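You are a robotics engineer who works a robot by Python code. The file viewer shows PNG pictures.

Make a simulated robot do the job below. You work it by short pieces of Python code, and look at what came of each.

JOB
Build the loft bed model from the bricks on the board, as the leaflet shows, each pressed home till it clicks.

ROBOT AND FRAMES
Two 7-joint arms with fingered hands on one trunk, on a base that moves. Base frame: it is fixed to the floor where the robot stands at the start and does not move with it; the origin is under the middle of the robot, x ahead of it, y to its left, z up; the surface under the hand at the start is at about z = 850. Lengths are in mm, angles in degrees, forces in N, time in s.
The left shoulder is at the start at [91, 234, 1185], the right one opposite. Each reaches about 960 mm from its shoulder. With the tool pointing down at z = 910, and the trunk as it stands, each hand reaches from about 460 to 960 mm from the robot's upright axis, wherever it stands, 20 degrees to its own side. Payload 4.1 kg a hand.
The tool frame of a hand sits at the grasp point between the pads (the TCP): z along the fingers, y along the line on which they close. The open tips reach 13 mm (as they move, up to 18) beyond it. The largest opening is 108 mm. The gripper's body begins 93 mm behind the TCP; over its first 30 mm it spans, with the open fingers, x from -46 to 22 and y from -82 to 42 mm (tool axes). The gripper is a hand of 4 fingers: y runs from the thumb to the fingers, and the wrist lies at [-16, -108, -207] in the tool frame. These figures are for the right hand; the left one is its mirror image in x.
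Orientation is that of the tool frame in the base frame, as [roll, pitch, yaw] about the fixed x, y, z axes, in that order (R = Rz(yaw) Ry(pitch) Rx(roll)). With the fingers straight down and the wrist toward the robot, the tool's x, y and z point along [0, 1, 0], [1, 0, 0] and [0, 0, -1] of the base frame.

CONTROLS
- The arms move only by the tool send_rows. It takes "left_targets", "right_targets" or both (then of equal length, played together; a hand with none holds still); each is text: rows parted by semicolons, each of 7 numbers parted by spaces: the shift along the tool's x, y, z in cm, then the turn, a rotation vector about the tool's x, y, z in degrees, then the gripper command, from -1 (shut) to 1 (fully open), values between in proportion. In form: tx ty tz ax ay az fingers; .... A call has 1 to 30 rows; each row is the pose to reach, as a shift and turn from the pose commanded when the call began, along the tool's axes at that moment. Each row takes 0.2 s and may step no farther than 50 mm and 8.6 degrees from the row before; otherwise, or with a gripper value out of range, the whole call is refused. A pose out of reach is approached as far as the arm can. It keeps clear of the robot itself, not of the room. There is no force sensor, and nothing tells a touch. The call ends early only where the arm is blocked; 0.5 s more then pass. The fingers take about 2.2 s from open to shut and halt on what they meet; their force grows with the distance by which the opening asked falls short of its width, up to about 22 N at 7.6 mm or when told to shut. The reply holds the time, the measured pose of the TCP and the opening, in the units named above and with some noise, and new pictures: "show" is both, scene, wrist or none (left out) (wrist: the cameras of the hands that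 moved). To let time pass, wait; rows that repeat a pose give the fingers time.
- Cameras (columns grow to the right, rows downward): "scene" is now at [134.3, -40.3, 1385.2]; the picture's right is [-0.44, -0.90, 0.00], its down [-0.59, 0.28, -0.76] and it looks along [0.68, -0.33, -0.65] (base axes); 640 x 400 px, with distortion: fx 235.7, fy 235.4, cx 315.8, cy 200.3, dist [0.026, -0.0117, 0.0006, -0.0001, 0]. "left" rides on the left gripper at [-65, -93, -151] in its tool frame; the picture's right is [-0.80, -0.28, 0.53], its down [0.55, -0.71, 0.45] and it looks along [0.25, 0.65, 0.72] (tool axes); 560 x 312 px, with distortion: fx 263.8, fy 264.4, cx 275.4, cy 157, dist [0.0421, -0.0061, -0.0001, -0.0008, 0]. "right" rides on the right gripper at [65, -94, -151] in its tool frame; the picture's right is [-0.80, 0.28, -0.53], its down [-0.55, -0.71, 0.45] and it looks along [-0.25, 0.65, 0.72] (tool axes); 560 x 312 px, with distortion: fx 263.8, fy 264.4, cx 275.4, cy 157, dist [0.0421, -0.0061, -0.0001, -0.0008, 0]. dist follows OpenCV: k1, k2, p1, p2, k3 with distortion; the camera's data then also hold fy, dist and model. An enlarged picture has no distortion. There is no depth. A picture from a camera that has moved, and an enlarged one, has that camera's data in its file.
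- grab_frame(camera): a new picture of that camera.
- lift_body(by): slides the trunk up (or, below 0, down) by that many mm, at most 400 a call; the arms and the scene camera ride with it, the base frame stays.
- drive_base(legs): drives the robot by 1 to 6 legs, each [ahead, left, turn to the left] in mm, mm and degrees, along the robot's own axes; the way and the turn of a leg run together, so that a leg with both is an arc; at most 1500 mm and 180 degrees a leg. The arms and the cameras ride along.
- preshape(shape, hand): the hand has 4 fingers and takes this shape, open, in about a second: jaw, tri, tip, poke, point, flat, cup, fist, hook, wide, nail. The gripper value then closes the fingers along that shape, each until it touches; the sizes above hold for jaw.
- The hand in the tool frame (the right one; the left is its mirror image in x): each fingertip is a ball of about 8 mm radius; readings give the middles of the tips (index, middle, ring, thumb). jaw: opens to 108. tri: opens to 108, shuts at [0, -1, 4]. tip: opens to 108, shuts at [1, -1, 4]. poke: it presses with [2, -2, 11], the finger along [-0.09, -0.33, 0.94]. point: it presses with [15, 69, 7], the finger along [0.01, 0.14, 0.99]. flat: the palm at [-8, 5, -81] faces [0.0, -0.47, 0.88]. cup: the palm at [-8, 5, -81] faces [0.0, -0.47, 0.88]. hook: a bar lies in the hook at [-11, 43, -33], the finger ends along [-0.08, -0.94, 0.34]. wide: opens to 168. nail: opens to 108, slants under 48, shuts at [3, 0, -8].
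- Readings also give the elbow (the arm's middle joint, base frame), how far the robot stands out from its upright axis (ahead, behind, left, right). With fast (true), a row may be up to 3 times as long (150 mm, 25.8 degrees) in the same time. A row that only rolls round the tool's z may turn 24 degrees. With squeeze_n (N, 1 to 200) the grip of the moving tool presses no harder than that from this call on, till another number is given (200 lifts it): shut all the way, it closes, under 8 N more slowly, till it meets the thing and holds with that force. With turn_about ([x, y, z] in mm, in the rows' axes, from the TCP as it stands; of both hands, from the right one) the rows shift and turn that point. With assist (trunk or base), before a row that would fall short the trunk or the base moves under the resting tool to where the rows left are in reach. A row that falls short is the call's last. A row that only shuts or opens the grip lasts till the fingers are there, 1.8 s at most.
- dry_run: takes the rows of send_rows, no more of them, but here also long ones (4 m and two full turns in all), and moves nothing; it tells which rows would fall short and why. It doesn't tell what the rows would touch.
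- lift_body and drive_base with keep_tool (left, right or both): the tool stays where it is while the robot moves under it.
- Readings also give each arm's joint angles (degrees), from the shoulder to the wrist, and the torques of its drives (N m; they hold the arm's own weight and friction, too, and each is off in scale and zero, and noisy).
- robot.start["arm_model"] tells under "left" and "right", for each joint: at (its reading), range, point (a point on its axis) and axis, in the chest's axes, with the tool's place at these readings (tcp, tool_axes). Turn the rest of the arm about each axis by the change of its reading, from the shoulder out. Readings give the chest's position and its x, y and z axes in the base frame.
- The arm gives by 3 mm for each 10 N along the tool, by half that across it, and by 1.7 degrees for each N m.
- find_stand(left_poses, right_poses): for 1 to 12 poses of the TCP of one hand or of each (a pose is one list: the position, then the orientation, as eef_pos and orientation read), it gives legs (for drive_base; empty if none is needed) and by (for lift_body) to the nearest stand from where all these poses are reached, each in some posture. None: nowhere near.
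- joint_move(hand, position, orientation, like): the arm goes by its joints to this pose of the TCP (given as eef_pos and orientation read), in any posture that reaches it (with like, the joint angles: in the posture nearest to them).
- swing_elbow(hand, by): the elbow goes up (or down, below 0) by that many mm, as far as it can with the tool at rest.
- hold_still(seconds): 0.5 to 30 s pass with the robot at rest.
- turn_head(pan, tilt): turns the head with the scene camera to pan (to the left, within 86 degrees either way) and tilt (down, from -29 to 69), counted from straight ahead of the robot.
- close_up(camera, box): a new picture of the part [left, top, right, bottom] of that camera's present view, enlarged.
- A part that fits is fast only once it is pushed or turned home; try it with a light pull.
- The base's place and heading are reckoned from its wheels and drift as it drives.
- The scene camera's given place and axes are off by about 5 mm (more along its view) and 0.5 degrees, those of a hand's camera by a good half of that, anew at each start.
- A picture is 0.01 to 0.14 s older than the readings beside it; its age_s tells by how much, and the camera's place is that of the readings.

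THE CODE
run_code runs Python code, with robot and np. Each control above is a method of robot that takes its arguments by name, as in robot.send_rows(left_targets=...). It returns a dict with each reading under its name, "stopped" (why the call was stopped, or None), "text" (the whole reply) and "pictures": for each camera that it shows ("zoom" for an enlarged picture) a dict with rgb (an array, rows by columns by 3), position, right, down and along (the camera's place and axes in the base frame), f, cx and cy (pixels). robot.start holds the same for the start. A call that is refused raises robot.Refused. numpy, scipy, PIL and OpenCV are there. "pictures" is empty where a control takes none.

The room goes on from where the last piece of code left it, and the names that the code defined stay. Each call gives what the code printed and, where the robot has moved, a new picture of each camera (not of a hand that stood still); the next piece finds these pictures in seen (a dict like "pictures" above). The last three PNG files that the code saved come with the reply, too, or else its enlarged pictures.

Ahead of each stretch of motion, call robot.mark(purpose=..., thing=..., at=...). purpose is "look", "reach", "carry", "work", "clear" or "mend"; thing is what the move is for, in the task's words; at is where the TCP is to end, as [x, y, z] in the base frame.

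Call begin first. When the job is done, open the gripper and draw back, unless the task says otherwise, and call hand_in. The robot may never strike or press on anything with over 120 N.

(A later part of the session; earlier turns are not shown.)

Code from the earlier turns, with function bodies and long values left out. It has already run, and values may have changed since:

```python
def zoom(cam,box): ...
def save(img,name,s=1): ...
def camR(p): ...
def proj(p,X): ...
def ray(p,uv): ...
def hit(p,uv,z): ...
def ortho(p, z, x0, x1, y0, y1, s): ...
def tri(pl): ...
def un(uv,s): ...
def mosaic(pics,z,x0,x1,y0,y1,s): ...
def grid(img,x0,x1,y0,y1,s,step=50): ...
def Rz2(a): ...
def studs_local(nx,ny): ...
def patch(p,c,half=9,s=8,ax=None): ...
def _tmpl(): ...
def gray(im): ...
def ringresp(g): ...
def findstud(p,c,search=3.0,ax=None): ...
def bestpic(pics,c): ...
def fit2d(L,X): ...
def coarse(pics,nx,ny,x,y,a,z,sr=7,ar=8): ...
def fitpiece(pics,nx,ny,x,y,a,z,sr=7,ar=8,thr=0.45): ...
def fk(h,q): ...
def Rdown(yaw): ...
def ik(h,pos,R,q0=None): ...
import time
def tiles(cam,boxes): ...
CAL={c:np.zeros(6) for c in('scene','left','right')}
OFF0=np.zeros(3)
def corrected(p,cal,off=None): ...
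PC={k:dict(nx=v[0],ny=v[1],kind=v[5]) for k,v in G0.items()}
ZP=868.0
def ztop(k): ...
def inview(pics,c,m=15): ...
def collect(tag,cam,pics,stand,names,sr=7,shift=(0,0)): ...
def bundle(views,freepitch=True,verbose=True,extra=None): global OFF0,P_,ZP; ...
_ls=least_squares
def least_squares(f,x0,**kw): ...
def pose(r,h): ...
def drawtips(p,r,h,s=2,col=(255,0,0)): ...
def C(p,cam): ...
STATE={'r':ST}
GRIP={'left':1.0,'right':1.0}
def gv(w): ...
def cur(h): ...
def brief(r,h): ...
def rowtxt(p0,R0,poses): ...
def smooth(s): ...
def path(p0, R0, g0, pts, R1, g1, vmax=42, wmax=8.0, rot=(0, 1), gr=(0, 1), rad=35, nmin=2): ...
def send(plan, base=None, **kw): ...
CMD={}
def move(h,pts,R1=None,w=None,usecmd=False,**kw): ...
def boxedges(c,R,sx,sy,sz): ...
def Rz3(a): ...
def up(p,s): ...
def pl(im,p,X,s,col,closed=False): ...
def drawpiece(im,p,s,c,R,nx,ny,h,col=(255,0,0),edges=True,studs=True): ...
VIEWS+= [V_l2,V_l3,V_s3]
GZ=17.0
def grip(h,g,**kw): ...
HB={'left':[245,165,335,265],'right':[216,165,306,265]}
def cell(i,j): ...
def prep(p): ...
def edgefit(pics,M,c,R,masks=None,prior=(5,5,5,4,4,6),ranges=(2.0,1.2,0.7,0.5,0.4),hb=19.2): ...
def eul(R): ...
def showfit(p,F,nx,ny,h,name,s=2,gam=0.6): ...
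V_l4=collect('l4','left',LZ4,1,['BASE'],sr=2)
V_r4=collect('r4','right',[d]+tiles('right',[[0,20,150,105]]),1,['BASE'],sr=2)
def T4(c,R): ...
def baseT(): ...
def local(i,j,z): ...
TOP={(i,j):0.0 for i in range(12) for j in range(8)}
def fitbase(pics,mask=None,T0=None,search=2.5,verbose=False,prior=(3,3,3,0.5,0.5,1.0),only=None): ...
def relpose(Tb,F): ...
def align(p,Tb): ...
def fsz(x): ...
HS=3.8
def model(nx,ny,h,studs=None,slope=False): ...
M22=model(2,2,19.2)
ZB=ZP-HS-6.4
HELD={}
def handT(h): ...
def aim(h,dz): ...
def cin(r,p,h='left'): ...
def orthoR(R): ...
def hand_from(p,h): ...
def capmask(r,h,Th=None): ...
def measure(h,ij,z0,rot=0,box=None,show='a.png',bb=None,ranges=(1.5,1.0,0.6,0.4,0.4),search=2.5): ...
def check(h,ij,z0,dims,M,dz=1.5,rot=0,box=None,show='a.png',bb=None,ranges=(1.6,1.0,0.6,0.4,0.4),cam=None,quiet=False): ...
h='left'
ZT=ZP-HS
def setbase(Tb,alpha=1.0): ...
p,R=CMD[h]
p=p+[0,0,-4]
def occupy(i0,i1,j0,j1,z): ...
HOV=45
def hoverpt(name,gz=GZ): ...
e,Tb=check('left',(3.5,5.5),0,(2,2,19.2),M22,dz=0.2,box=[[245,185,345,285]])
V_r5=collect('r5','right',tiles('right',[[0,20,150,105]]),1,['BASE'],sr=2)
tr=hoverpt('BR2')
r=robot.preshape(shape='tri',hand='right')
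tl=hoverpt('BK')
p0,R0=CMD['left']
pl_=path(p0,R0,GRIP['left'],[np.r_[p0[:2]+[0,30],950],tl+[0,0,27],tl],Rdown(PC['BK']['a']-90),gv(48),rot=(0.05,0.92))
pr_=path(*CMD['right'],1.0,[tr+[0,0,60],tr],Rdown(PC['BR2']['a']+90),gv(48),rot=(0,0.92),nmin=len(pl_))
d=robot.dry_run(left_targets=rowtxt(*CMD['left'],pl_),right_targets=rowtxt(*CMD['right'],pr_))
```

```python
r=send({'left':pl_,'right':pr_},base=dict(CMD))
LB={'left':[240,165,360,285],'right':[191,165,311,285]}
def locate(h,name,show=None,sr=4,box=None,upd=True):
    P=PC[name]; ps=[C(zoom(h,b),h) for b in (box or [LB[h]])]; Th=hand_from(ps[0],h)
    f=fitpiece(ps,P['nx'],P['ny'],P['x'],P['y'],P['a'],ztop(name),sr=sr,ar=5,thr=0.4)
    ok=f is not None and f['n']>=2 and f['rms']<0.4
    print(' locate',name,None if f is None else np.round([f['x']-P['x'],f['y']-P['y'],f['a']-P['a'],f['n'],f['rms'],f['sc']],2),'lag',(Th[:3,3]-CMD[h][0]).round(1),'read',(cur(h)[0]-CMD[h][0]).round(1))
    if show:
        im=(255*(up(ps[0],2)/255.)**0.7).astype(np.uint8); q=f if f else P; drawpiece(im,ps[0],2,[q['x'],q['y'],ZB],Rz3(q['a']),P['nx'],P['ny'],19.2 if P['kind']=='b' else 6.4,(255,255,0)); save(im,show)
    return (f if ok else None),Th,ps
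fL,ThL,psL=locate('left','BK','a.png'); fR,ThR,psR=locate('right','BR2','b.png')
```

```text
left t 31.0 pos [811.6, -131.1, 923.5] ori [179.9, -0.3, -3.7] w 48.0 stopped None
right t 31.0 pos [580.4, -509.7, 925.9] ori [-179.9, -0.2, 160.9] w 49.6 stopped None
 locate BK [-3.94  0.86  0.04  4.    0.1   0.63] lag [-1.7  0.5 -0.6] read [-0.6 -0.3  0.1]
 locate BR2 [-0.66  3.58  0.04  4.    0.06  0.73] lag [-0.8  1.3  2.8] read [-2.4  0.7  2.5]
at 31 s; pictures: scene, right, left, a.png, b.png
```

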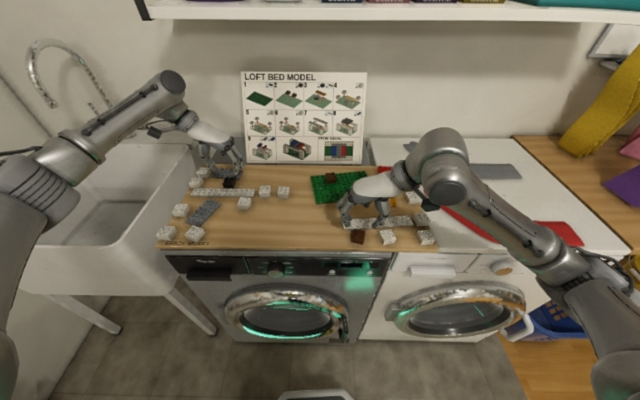

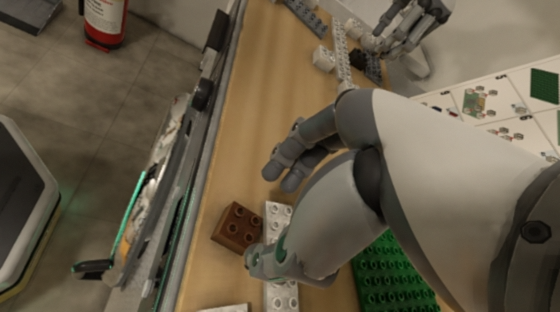

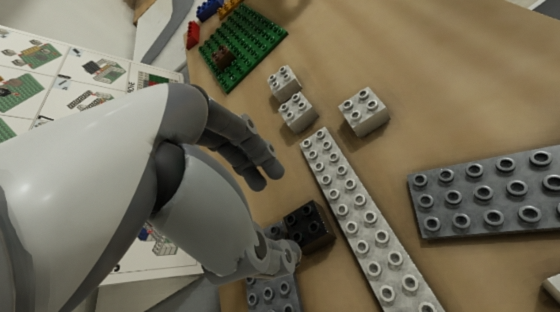

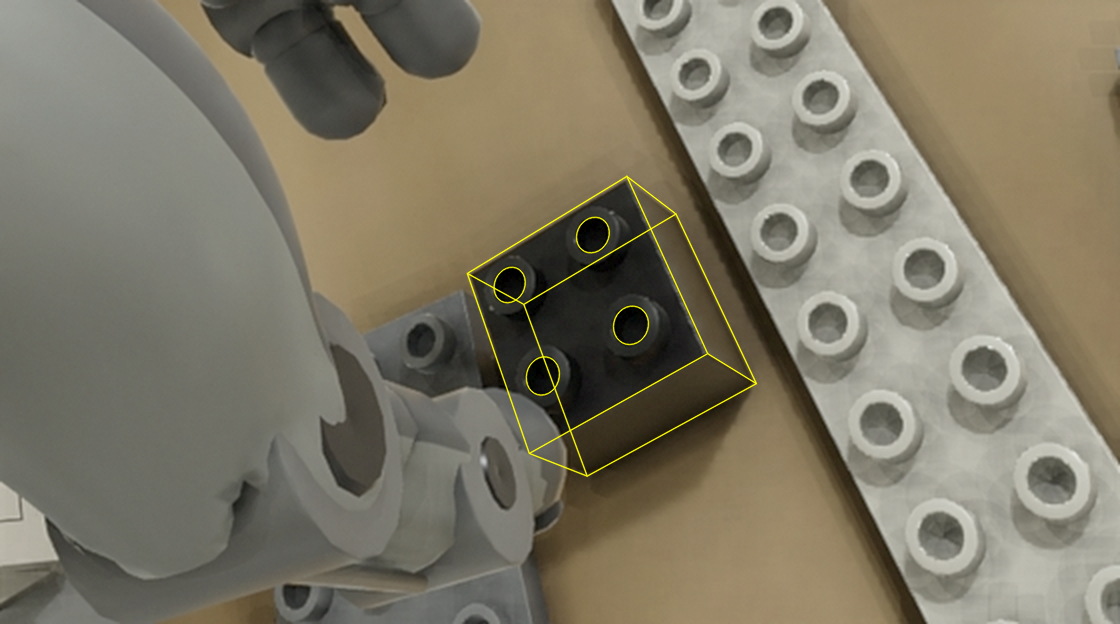

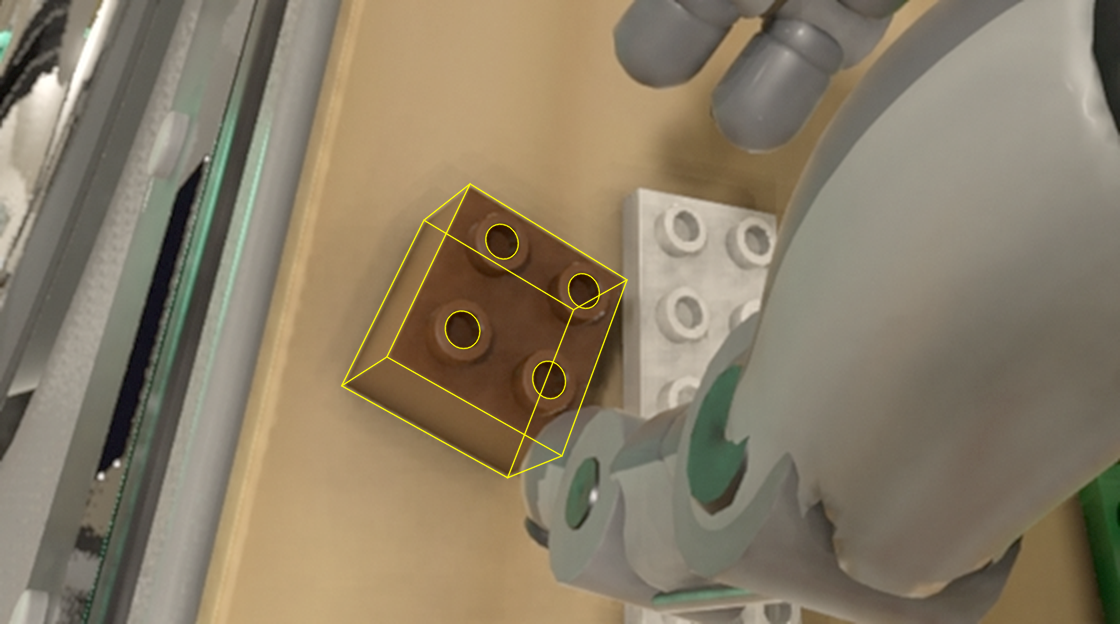

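```python
PC['BASEold']=dict(PC['BASE'],x=784.5,y=-499.4,a=6.2)
VIEWS+=[V_l4,V_r4]
for v in VIEWS:
    if 'BASE' in v['obs']: v['obs']['BASEold']=v['obs'].pop('BASE')
LZ6=[psL[0]['raw']]+tiles('left',[[260,55,400,140],[290,120,430,215],[330,205,480,312],[400,140,560,245],[180,0,300,100]])
V_l6=collect('l6','left',LZ6,1,['BK','LP1','GP2','W6','W7','W8','BASE'],sr=6,shift=(-3,0))
RZ6=[psR[0]['raw']]+tiles('right',[[230,190,350,312],[340,225,470,312],[270,0,390,95]])
V_r6=collect('r6','right',RZ6,1,['BR2','LP2','BASE','W6','LP1','GP2'],sr=6,shift=(0,3))
SZ6=tiles('scene',[[155,190,251,250],[175,160,271,220],[240,160,336,220],[335,195,439,255]])
V_s6=collect('s6','scene',SZ6,1,['BASE','BR2','W12','W11','W7','W8','W6','W5','W4','W3','LP1','GP2'],sr=3)
VIEWS+=[V_r5,V_l6,V_r6,V_s6]
```

```text
l6 BK [-3.94  0.86  0.04  4.    0.1   0.63]
l6 LP1 [-3.79  0.72  0.01 20.    0.06  0.7 ]
l6 GP2 [-3.76  0.66  0.02 13.    0.02  0.66]
l6 W6 [-3.66  0.9  -0.01  4.    0.02  0.69]
l6 W7 [-3.71  1.01  0.17  4.    0.03  0.66]
l6 W8 [-3.69  0.92  0.1   4.    0.04  0.71]
l6 BASE [-3.65  1.47  0.09 81.    0.17  0.64]
r6 BR2 [-0.66  3.57  0.02  4.    0.05  0.73]
r6 LP2 [-0.59  3.75  0.17  5.    0.05  0.71]
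r6 BASE [-0.59  4.67  0.13 27.    0.06  0.75]
r6 W6 [-1.81  2.88  0.13  4.    0.03  0.66]
r6 LP1 [-2.12  2.97  0.17 24.    0.2   0.59]
r6 GP2 [-2.11  2.62  0.3  14.    0.09  0.59]
s6 BASE [ 0.13  0.77  0.01 31.    0.1   0.72]
s6 BR2 [-0.03  0.04  0.03  4.    0.04  0.69]
s6 W12 [-0.09  0.06 -0.08  4.    0.05  0.65]
s6 W11 [-0.04  0.17  0.    4.    0.05  0.68]
s6 W7 [0.03 0.07 0.21 4.   0.01 0.69]
s6 W8 [0.03 0.06 0.12 4.   0.03 0.69]
s6 W6 [-0.07  0.12 -0.04  4.    0.04  0.66]
s6 W5 [0.09 0.19 0.01 4.   0.03 0.7 ]
s6 W4 [0.07 0.2  0.08 4.   0.03 0.71]
s6 W3 [0.08 0.21 0.01 4.   0.03 0.67]
s6 LP1 [-0.06  0.13  0.01 24.    0.11  0.69]
s6 GP2 [ 0.09  0.18 -0.07 18.    0.09  0.74]
at 31 s; pictures: 160_zoom.png, 161_zoom.png, 162_zoom.png
```

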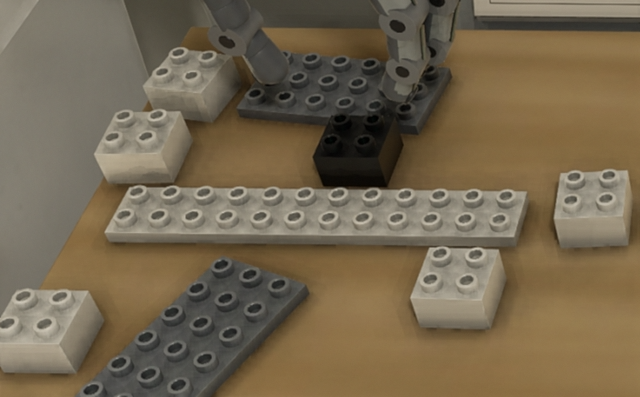

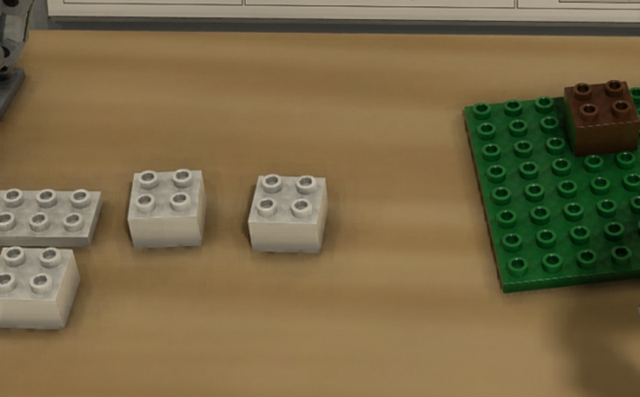

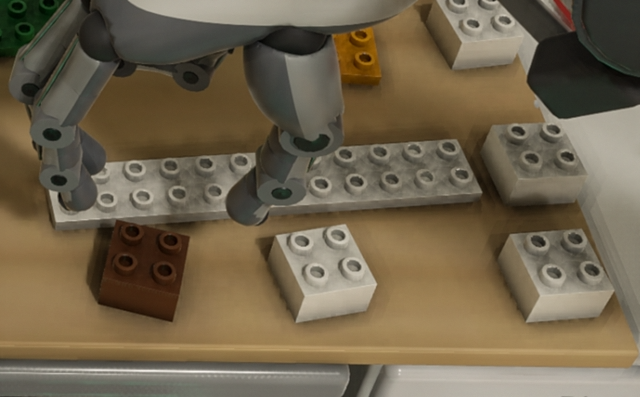

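```python
def bundle2(views,slack=(.5,.5,.5,.06,.06,.06)):
    global ZP,OFF0,ZB,ZT
    names=[k for k in PC if any(k in v['obs'] for v in views)]; cams=['scene','left','right']
    x0=np.r_[np.concatenate([CAL[c] for c in cams]),OFF0,ZP,np.concatenate([[PC[k]['x'],PC[k]['y'],PC[k]['a']] for k in names]),np.zeros(6*len(views))]
    n0=22+3*len(names); groups=[]
    for vi,v in enumerate(views):
        byp={}
        for k,ob in v['obs'].items():
            L=studs_local(PC[k]['nx'],PC[k]['ny'])
            for (si,uv,p) in ob: byp.setdefault(id(p),[p,[]])[1].append((names.index(k),L[si][0],L[si][1],1 if PC[k]['kind']=='b' else 0,uv[0],uv[1],1/np.sqrt(max(1,len(ob)/8))))
        for p,rows in byp.values(): groups.append((vi,v,{k:p[k] for k in p if k not in('rgb','g')},np.array(rows)))
    cache={}
    def f(x):
        res=[];PP=x[22:n0].reshape(-1,3)
        for gi,(vi,v,p,A) in enumerate(groups):
            ci=cams.index(v['cam']); cal=x[6*ci:6*ci+6]+x[n0+6*vi:n0+6*vi+6]; off=x[18:21] if v['stand']==0 else None
            pp=PP[A[:,0].astype(int)]; key=(cal.tobytes(),None if off is None else off.tobytes(),pp.tobytes(),x[21])
            if gi in cache and cache[gi][0]==key: res.append(cache[gi][1]); continue
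            q=corrected(p,cal,off); a=np.radians(pp[:,2]); lx,ly=A[:,1],A[:,2]
            X=np.c_[pp[:,0]+lx*np.cos(a)-ly*np.sin(a),pp[:,1]+lx*np.sin(a)+ly*np.cos(a),x[21]+A[:,3]*12.8]
            e=(proj(q,X)-A[:,4:6])*((X-q['position'])@q['along']/p['f'])[:,None]; e=np.sign(e)*np.sqrt(np.log1p((e/0.3)**2))*0.3
            e=(e*A[:,6:7]/0.12).ravel(); res.append(e); cache[gi]=(key,e)
        pri=[x[0:3]/[4,4,6],x[3:6]/0.5,x[6:9]/2.5,x[9:12]/0.3,x[12:15]/2.5,x[15:18]/0.3,x[18:21]/[6,6,0.5],(x[n0:].reshape(-1,6)/np.array(slack)).ravel()]
        return np.concatenate(res+pri)
    s=_ls(f,x0,max_nfev=12); x=s.x; sd=np.sqrt(np.diag(np.linalg.pinv(s.jac.T@s.jac)))
    for i,c in enumerate(cams): CAL[c]=x[6*i:6*i+6].copy(); print(c,CAL[c],sd[6*i:6*i+6])
    OFF0=x[18:21].copy(); ZP=x[21]; ZT=ZP-HS; ZB=ZT-6.4; print('ZP',ZP,sd[21])
    d=np.array([[x[22+3*i]-PC[k]['x'],x[23+3*i]-PC[k]['y'],x[24+3*i]-PC[k]['a']] for i,k in enumerate(names)]); print('map shift',d.mean(0),sd[22:25])
    for i,k in enumerate(names): PC[k].update(x=x[22+3*i],y=x[23+3*i],a=x[24+3*i])
    for vi,v in enumerate(views): print(v['tag'],x[n0+6*vi:n0+6*vi+6],end=' | ')
t0=time.time(); bundle2(VIEWS); print(time.time()-t0)
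fL,ThL,psL=locate('left','BK'); fR,ThR,psR=locate('right','BR2')
```

```text
scene [-3.67  2.8   6.63 -0.12  0.28  0.41] [0.62 1.23 1.2  0.03 0.05 0.05]
left [ 3.13 -0.37 -1.62  0.23  0.02  0.02] [0.93 0.8  1.2  0.05 0.04 0.05]
right [ 1.87 -0.99 -2.43  0.06  0.02  0.08] [0.93 0.81 1.23 0.04 0.04 0.05]
ZP 871.5637505774057 1.635767683988151
map shift [-0.39  0.29 -0.01] [0.45 0.35 0.2 ]
s0 [ 0.01  0.1  -0.35  0.02  0.01 -0.01] | s1 [ 0.01  0.04  0.14 -0.01  0.01  0.01] | l1 [ 0.73 -0.23  0.28 -0.    0.1   0.02] | r1 [-0.09 -0.37  0.36  0.02  0.04  0.05] | l0 [ 0.59 -0.16 -0.06 -0.02 -0.06  0.01] | r0 [-0.16 -0.65  0.16  0.   -0.01  0.03] | l2 [ 0.33 -0.33 -0.55 -0.03 -0.07 -0.02] | l3 [ 0.52  0.18 -0.08  0.03 -0.02  0.  ] | s3 [-0.03 -0.11  0.1   0.   -0.   -0.01] | l4 [-0.47 -0.39 -0.13  0.01  0.    0.06] | r4 [-0.23 -0.17  0.08  0.01  0.02  0.01] | r5 [-0.05 -0.46 -0.15 -0.06  0.   -0.04] | l6 [-1.91  0.94  0.57  0.02  0.07 -0.07] | r6 [ 0.39  1.97 -0.83  0.03 -0.06 -0.05] | s6 [-0.15  0.15  0.06 -0.01 -0.01  0.01] | 5.714305639266968
 locate BK [-2.65  0.57 -0.    4.    0.1   0.62] lag [-1.7  0.5 -0.6] read [-0.6 -0.3  0.1]
 locate BR2 [-0.69  2.22  0.03  4.    0.06  0.73] lag [-0.8  1.3  2.8] read [-2.4  0.7  2.5]
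at 31 s; pictures: 163_zoom.png, 164_zoom.png
```

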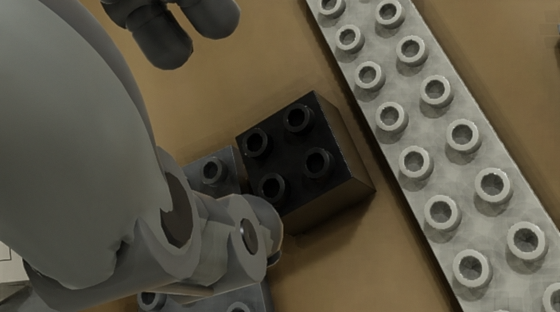

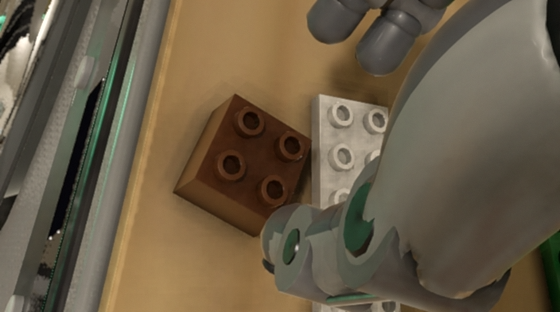

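```python
def yawof(R): return np.degrees(np.arctan2(R[1,1],R[0,1]))
def nearest(a,ref,per=90): return ref+((a-ref+per/2)%per-per/2)
def grasp(h,name,f,Th,gz=GZ,sq=12,per=90,off=(0,0),g=-1):
    p0,R0=CMD[h]; lag=Th[:3,3]-p0; ya=nearest(f['a'],yawof(Th[:3,:3]),per)
    Rg=Rdown(ya); tgt=np.array([f['x'],f['y'],ZB+gz])+Rg@np.r_[off,0]
    Rc=Rg@Th[:3,:3].T@R0; pc=tgt-lag
    rows=path(p0,R0,GRIP[h],[np.r_[pc[:2],(p0[2]+pc[2])/2+3],pc],Rc,GRIP[h],vmax=15,rot=(0,0.6),rad=12)
    rows+=[(pc,Rc,GRIP[h]),(pc,Rc,g)]
    r=send({h:rows},base={h:CMD[h]},squeeze_n=sq); print(r[h+'_fingertips']); PC[name].update(x=f['x'],y=f['y'],a=f['a'])
    return r
def acquire(h,name,M,dims,a,box=None,show='a.png',ranges=(2.0,1.3,0.8,0.5,0.4)):
    # pose of the gripped piece, still on the board
    P=PC[name]; ps=[C(zoom(h,b),h) for b in (box or [HB[h]])]; Th=hand_from(ps[0],h); mk=capmask(STATE['r'],h,Th)
    best=None
    inits=[(P['x'],P['y'],a)]
    f=fitpiece(ps,P['nx'],P['ny'],P['x'],P['y'],P['a'],ztop(name),sr=4,ar=6,thr=0.3)
    if f: inits.append((f['x'],f['y'],a+f['a']-P['a']))
    for x,y,aa in inits:
        F=edgefit(ps,M,[x,y,ZB],Rz3(aa),[mk]*len(ps),ranges=ranges,hb=dims[2])
        if best is None or F['inl']>best['inl']: best=F
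    F=best; T=np.linalg.inv(Th)@T4(F['c'],F['R']); HELD[h]=dict(T=T,M=M,dims=dims,name=name)
    print(' gripped: z',round(F['c'][2]-ZB,2),'tilt',(eul(F['R'])-[0,0,a]).round(1),'inhand',T[:3,3].round(1),'inl',F['inl'],'/',F['n'],'lag',(Th[:3,3]-CMD[h][0]).round(1))
    if show: showfit(ps[0],F,*dims,show)
    return F,Th
def carry(h,ij,z0,rot=0,clear=6.0,zt=None,via=None,vmax=36,send_=True,lift=30,rotw=(0.15,0.88)):
    H=HELD[h]; Td=baseT()@T4(local(*ij,z0+HS+clear),Rz3(rot)); Tc=Td@np.linalg.inv(H['T']); p1,R1=Tc[:3,3]-LAG[h],Tc[:3,:3]
    p0,R0=CMD[h]; zt=zt or max(p0[2]+40,p1[2]+22)
    rows=path(p0,R0,GRIP[h],[np.r_[p0[:2],zt]]+(via or [])+[np.r_[p1[:2],zt],p1],R1,GRIP[h],vmax=vmax,rot=rotw,rad=lift)
    return send({h:rows},base={h:CMD[h]}) if send_ else rows
LAG={'left':np.array([0.8,-1.2,0]),'right':np.array([-0.8,1.3,2.0])}
h='right'; robot.mark(purpose='reach',thing='second brown brick',at=[fR['x'],fR['y'],ZB+GZ])
r=grasp(h,'BR2',fR,ThR)
F,Th=acquire(h,'BR2',M22,(2,2,19.2),nearest(fR['a'],yawof(ThR[:3,:3])))
```

```text
right t 33.8 pos [581.0, -506.0, 880.0] ori [180.0, -0.1, 160.8] w 20.3 stopped None
[[9.4, 13.4, 5.0], [-8.8, 17.1, 4.7], [-27.2, -7.7, -60.5], [-1.8, -24.1, 4.2]]
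 gripped: z 0.92 tilt [-0.2 -0.   5.1] inhand [-1.9 -2.8 19.6] inl 151 / 159 lag [0.3 1.8 6.3]
at 34 s; pictures: scene, right, a.png
```

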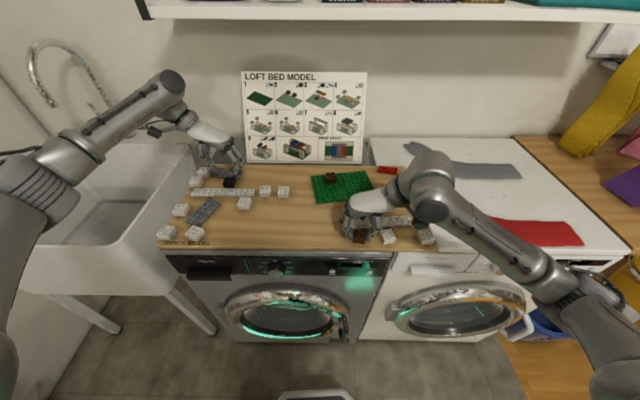

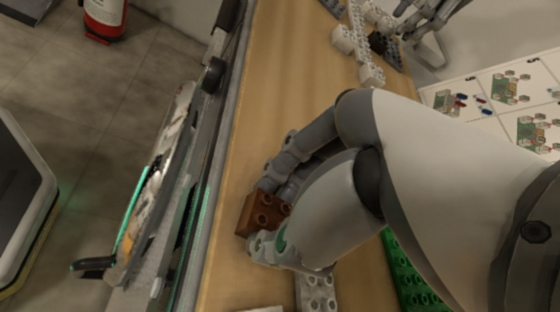

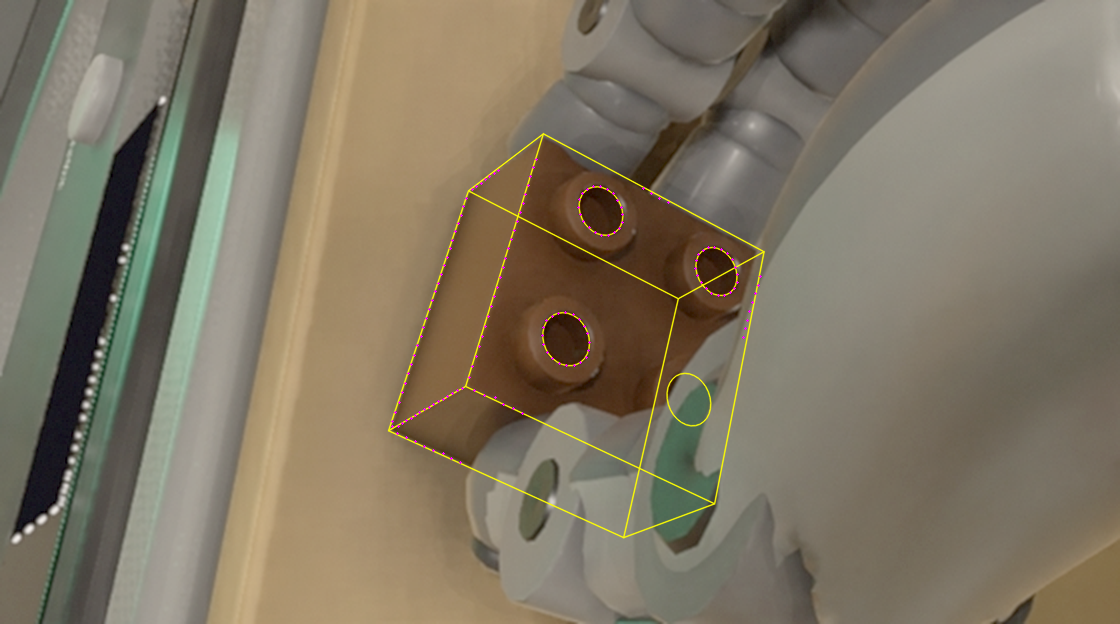

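```python
xy=cell(7.5,5.5); robot.mark(purpose='carry',thing='second brown brick',at=[xy[0],xy[1],ZT+22])
r=carry(h,(7.5,5.5),0); print(r['right_fingertips'])
e=measure(h,(7.5,5.5),0,ranges=(2.2,1.5,1.0,0.6,0.4,0.4))
```

```text
right t 37.3 pos [825.3, -520.3, 896.9] ori [179.9, -0.1, 91.4] w 14.7 stopped None
[[9.0, 13.1, 5.6], [-10.2, 12.2, 2.9], [-27.7, -4.0, -70.7], [-1.8, -24.1, 4.2]]
 base n 36 med 0.032 shift [-0.31  0.01  0.06 -0.06 -0.13  0.05]
 off [-1.85 -1.26  9.82] tilt/yaw [-3.65  1.74 -6.57] inl 139 / 147 slip [-1.62 -3.14  0.26] inhand [-3.5 -5.9 19.9] lag cam [0.3 1.6 2.4] read [0.3 1.2 1.7] w 14.7
at 37 s; pictures: scene, right, a.png
```

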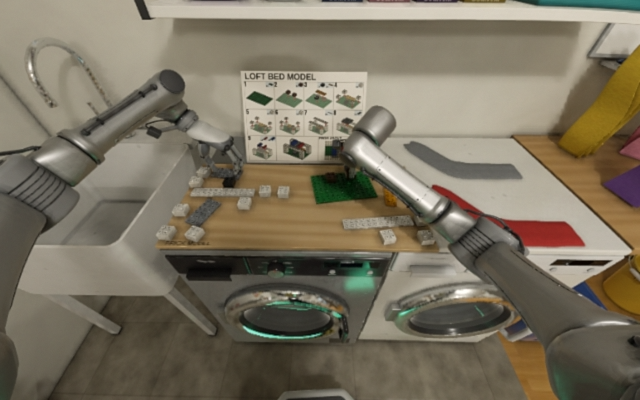

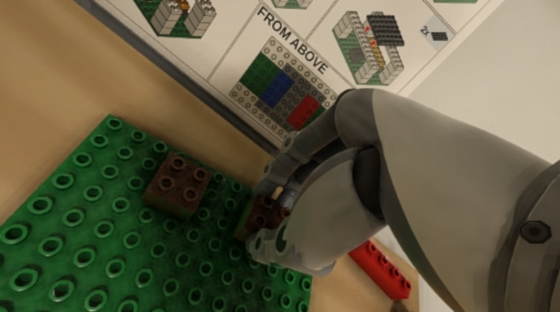

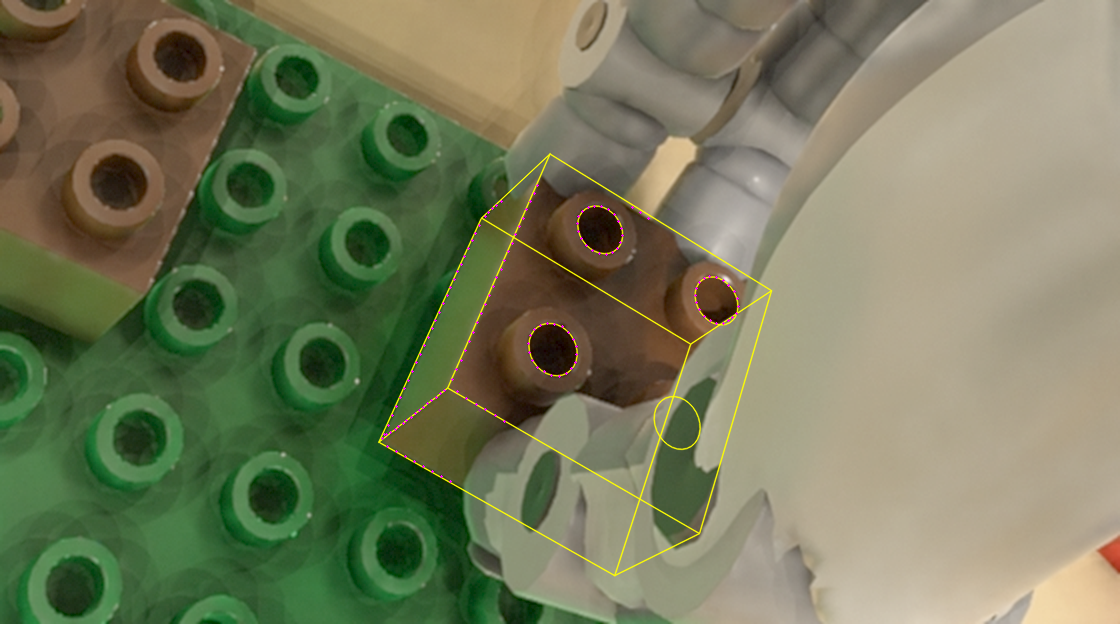

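```python
p,R=aim(h,HS+1.8); r=move(h,[p],R,usecmd=True,vmax=6,wmax=4)
e=measure(h,(7.5,5.5),0)
```

```text
right t 38.2 pos [825.5, -518.9, 893.9] ori [178.4, -3.9, 98.0] w 15.0 stopped None
 base n 38 med 0.026 shift [-1.02 -1.48  0.26 -0.02 -0.07 -0.02]
 off [-0.59  0.46  5.79] tilt/yaw [1.03 1.28 0.94] inl 143 / 148 slip [ 0.58 -0.11 -0.16] inhand [-2.9 -6.  19.7] lag cam [-1.1 -0.2  2.7] read [-0.6  1.7  2.7] w 15.0
at 38 s; pictures: scene, right, a.png
```

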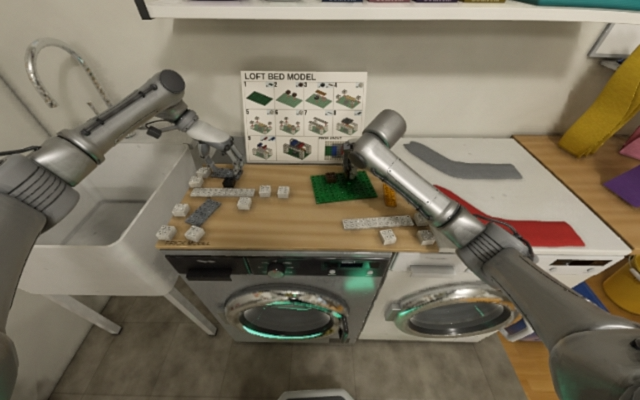

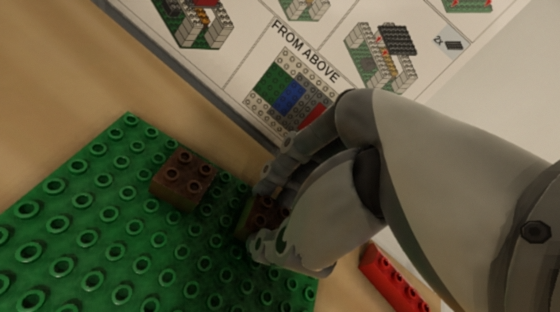

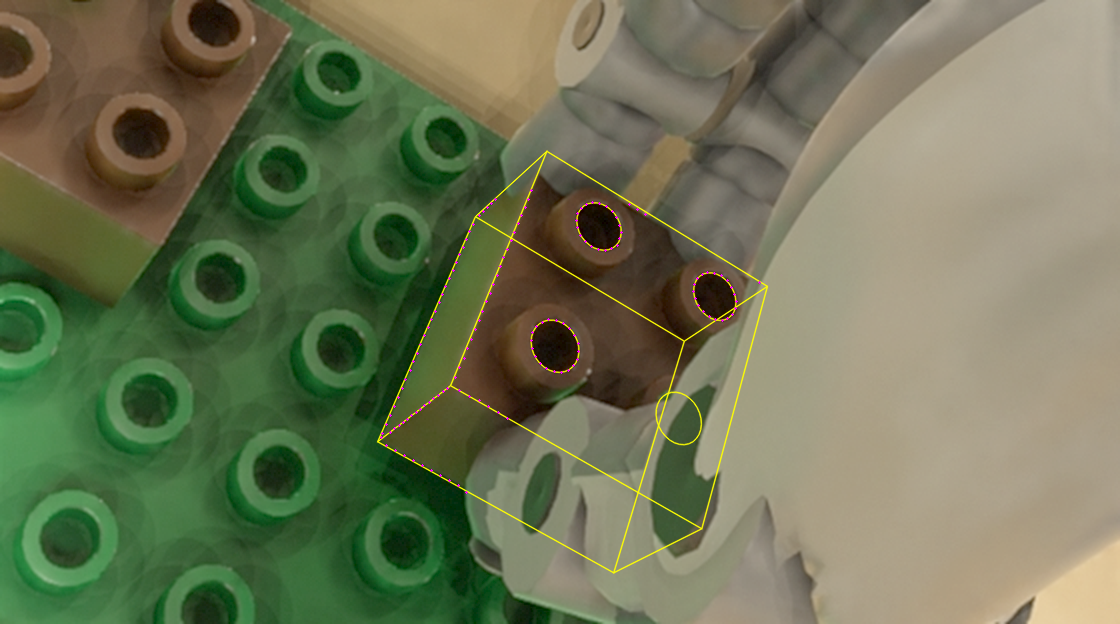

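```python
p,R=aim(h,0.0); robot.mark(purpose='work',thing='second brown brick',at=list(p))
r=move(h,[p],R,usecmd=True,vmax=3,wmax=2); print(r['right_fingertips'])
e=measure(h,(7.5,5.5),0)
```

```text
right t 39.1 pos [826.4, -519.0, 889.2] ori [176.8, -2.9, 96.7] w 15.8 stopped None
[[10.2, 12.1, 3.8], [-8.5, 13.3, 4.6], [-27.7, -4.0, -70.7], [-1.3, -24.1, 4.3]]
 base n 34 med 0.063 shift [-2.76 -0.74  0.71  0.1  -0.21  3.72]
 off [-0.15  0.33  2.15] tilt/yaw [-0.52 -0.54 -0.87] inl 137 / 146 slip [ 0.16  1.28 -0.49] inhand [-2.7 -4.8 19.2] lag cam [-0.5  2.2  4.6] read [0.1 1.8 3.7] w 15.8
at 41 s; pictures: scene, right, a.png
```

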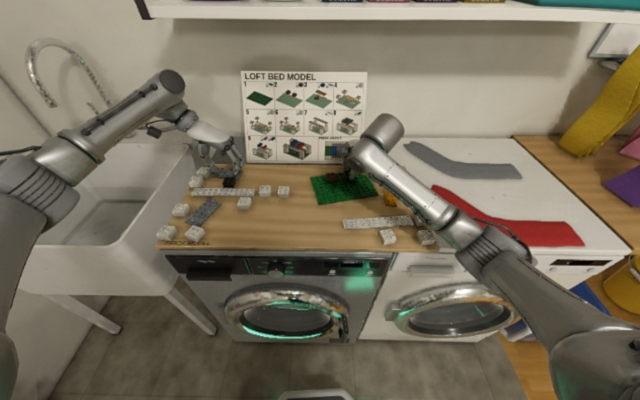

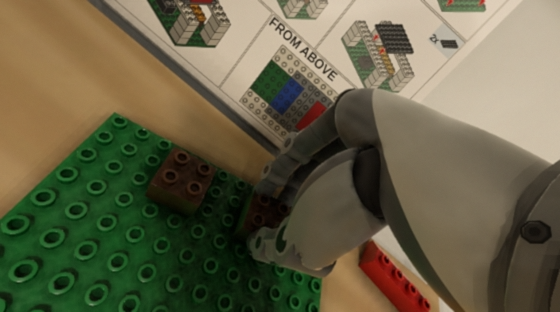

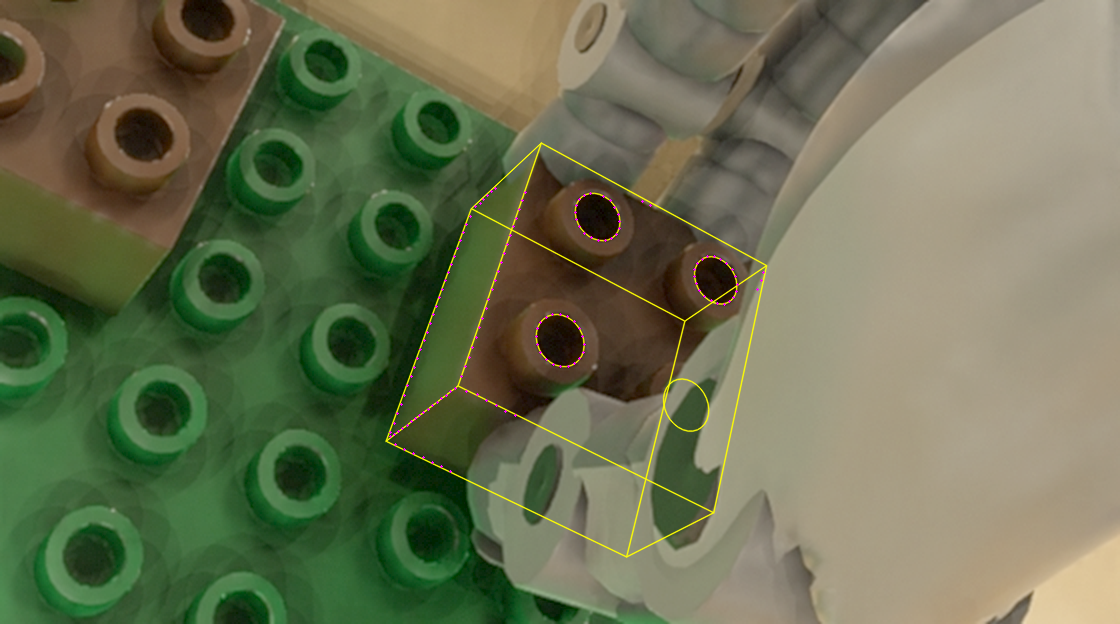

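```python
setbase(HELD[h]['Tb'])
_fitbase=fitbase
def fitbase(pics,mask=None,T0=None,search=2.5,verbose=False,prior=(6,6,3,0.5,0.5,5.0),only=None):
    T=_fitbase(pics,mask,T0,search,False,prior,only)
    if T is None: return None
    T2=_fitbase(pics,mask,T,1.5,verbose,prior,only)
    if verbose: B=baseT(); print('  base moved',(T2[:3,3]-B[:3,3]).round(1),(eul(T2[:3,:3])-eul(B[:3,:3])).round(2))
    return T2
e=measure(h,(7.5,5.5),0,show=None); setbase(HELD[h]['Tb'])
PW=3.0
def release_over(h,ij,ztopface,rot=0,wopen=50,back=-3.0,hov=5.0,wp=PW,dx=0.0):
    # let go, rise, and close the fingertips over the piece
    p0,R0=CMD[h]; H=HELD[h]; Tb=H['Tb']; lag=H.get('lag',LAG[h])
    Rb=Rdown(eul(Tb[:3,:3])[2]+rot); c=Tb[:3,:3]@local(*ij,ztopface+3+HS+12.5+hov)+Tb[:3,3]; ph=c+Rb@[dx,back,0]-lag
    g=gv(wopen); rows=[(p0,R0,g)]
    rows+=path(p0,R0,g,[np.r_[p0[:2],ph[2]-8],ph],Rb,g,vmax=14,rad=6,rot=(0.3,1))
    rows+=[(ph,Rb,gv(wp))]
    return send({h:rows},base={h:CMD[h]})
HELD[h]['lag']=np.array([-0.8,0.8,2.6])
r=release_over(h,(7.5,5.5),19.2); print(r['right_fingertips'])
e,Tb=check(h,(7.5,5.5),0,(2,2,19.2),M22,dz=2.2); setbase(Tb)
```

```text
base n 35 med 0.056 shift [-0.    0.   -0.   -0.01 -0.01 -0.  ]
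  base moved [-0.7  2.   0.4] [-0.2  -0.    0.48]
 off [-2.23 -0.23  2.19] tilt/yaw [ 4.26  1.99 -4.54] inl 70 / 119 slip [ 2.03 -2.1   0.02] inhand [-0.7 -6.9 19.2] lag cam [-0.6  1.9  4.5] read [0.1 1.8 3.7] w 15.8
right t 51.9 pos [818.4, -518.2, 910.1] ori [-179.9, 0.1, 100.5] w 4.6 stopped None
[[8.5, 9.7, 2.9], [-8.5, 6.3, 2.7], [-26.9, -8.0, -61.2], [2.0, -4.6, 2.1]]
 base n 43 med 0.018 shift [ 0.  0. -0. -0. -0.  0.]
  base moved [ 1.   1.4 -0.3] [-0.05 -0.11  0.65]
 seat [0.   0.01 0.  ] tilt/yaw [ 0.   -0.19 -0.08] inl 182 / 186 sd z 0.14 lag [-1.3  2.3  1.6] read [-1.5  1.8  0.9]
at 52 s; pictures: scene, right, a.png
```

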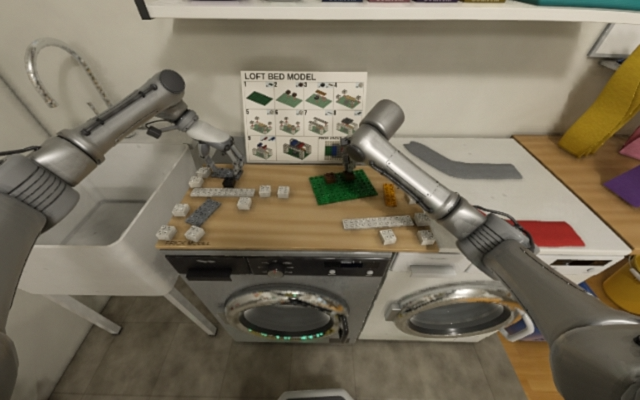

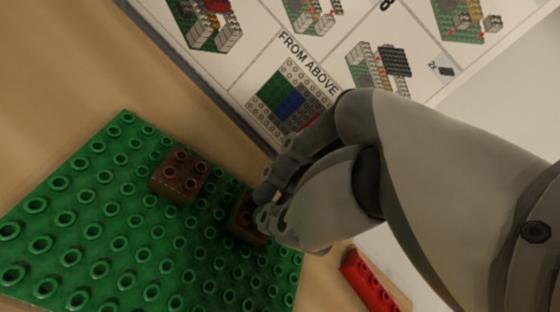

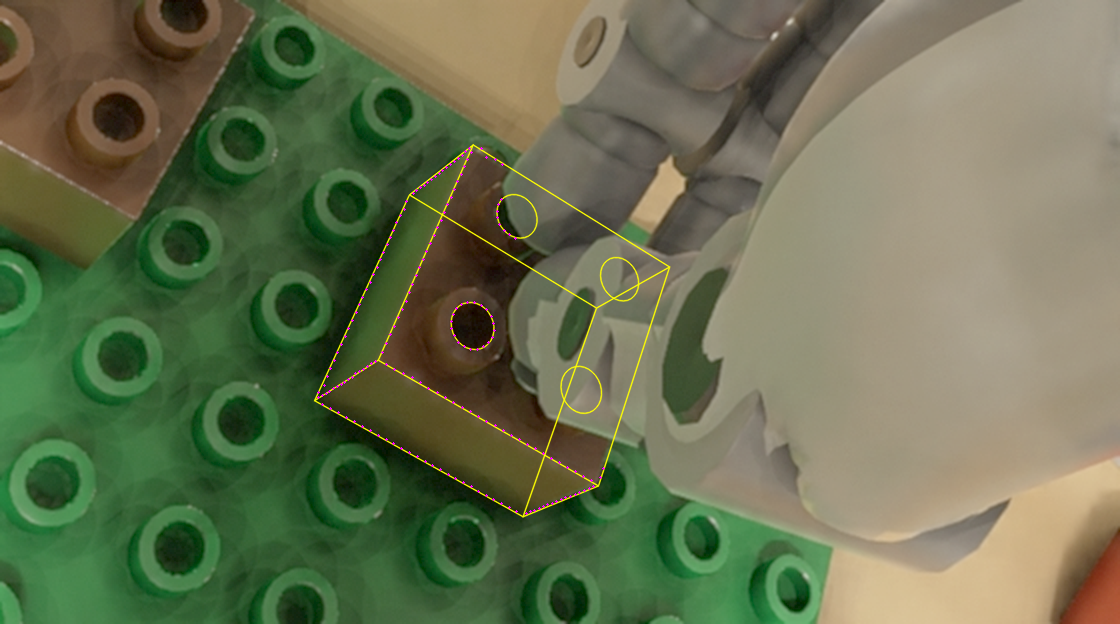

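```python
def press(h,ztopface,depth=8.0,lagz=None):
    p0,R0=CMD[h]; lagz=LAG[h][2] if lagz is None else lagz
    p=np.r_[p0[:2],ZT+ztopface+HS+12.0-depth-lagz]
    r=send({h:path(p0,R0,GRIP[h],[p],R0,GRIP[h],vmax=6)},base={h:CMD[h]}); print(r[h+'_fingertips'],'force ~',round((r[h+'_eef_pos'][2]-p[2]-lagz)/0.3)); return r
LAG['right']=np.array([-0.8,1.5,2.0])
r=press(h,19.2)
e,Tb=check(h,(7.5,5.5),0,(2,2,19.2),M22,dz=0.3)
```

```text
right t 53.0 pos [820.0, -517.9, 903.9] ori [179.2, 0.0, 100.6] w 3.9 stopped None
[[8.7, 6.8, 3.9], [-8.2, 8.9, 3.8], [-27.0, -7.9, -59.6], [1.1, -11.1, 2.7]] force ~ 30
 base n 42 med 0.024 shift [-0. -0. -0. -0. -0. -0.]
  base moved [ 1.1 -0.5  1.2] [-0.03 -0.1  -0.01]
 seat [-0.   -0.02 -0.14] tilt/yaw [-0.03  0.11 -0.09] inl 130 / 136 sd z 0.15 lag [ 1.6  2.1 12.7] read [ 0.1  2.1 11.1]
at 53 s; pictures: scene, right, a.png
```

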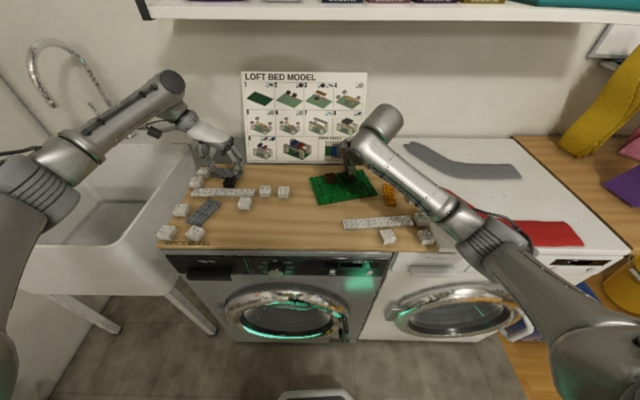

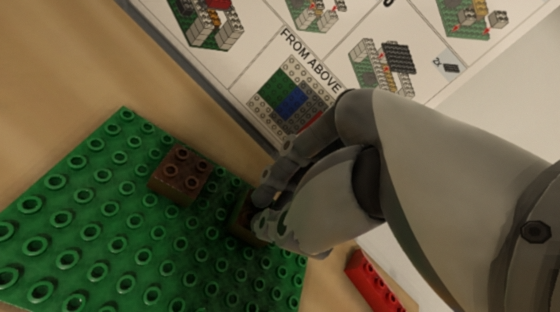

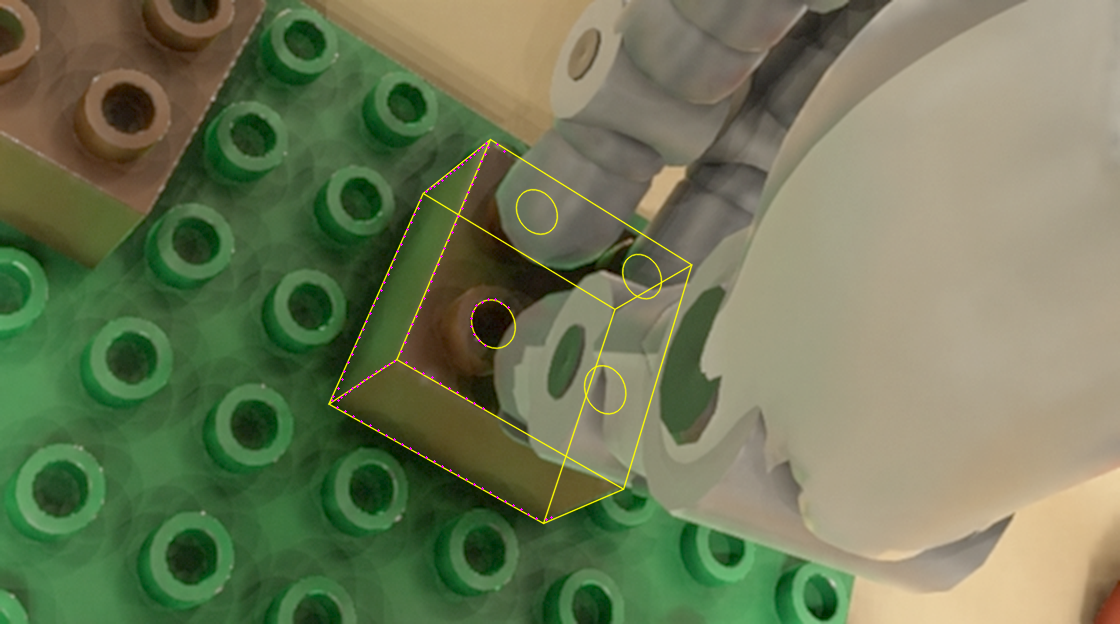

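```python
occupy(7,8,5,6,19.2)
def goto(h,name,yaw,w,gz=GZ,zt=None,extra=None,off=(0,0),send_=True,rot=(0.12,0.92),gr=(0.15,0.9)):
    tg=hoverpt(name,gz)+Rdown(yaw)@np.r_[off,0]-LAG[h]; p0,R0=CMD[h]; zt=zt or max(p0[2]+40,tg[2]+15)
    rows=path(p0,R0,GRIP[h],[np.r_[p0[:2],zt]]+(extra or [])+[np.r_[tg[:2],min(zt,tg[2]+45)],tg],Rdown(yaw),gv(w),rot=rot,gr=gr,rad=25)
    return send({h:rows},base={h:CMD[h]}) if send_ else rows
GZP=13.0
P=PC['OR']; robot.mark(purpose='reach',thing='orange plate',at=[P['x'],P['y'],ZB+GZP])
r=goto('right','OR',P['a']+90,42,gz=GZP); print(r['right_fingertips'])
f,Th,ps=locate('right','OR','a.png',box=[[150,150,380,300]])
sb=[C(p,'scene') for p in tiles('scene',[[305,160,385,210]])]; Tb=fitbase(sb,None,verbose=True); setbase(Tb); print(PC['BASE']); save(sb[0]['rgb'],'b.png',1.6)
```

```text
right t 56.2 pos [741.4, -637.8, 919.9] ori [-180.0, 0.0, 171.4] w 39.2 stopped None
[[10.4, 27.6, 3.1], [-9.1, 27.3, 3.9], [-27.0, -7.9, -59.6], [-1.8, -29.3, 2.6]]
 locate OR [-1.73  1.58  0.07  9.    0.03  0.74] lag [-1.7  0.5  1.9] read [-0.8 -1.1  2.5]
 base n 83 med 0.019 shift [-0. -0.  0. -0. -0. -0.]
  base moved [ 0.5 -1.3  0.6] [ 0.01 -0.03  0.  ]
{'nx': 8, 'ny': 12, 'kind': 'p', 'x': np.float64(786.2144633300389), 'y': np.float64(-493.10392000888015), 'a': np.float64(11.198339833080654)}
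at 56 s; pictures: scene, right, a.png, b.png
```

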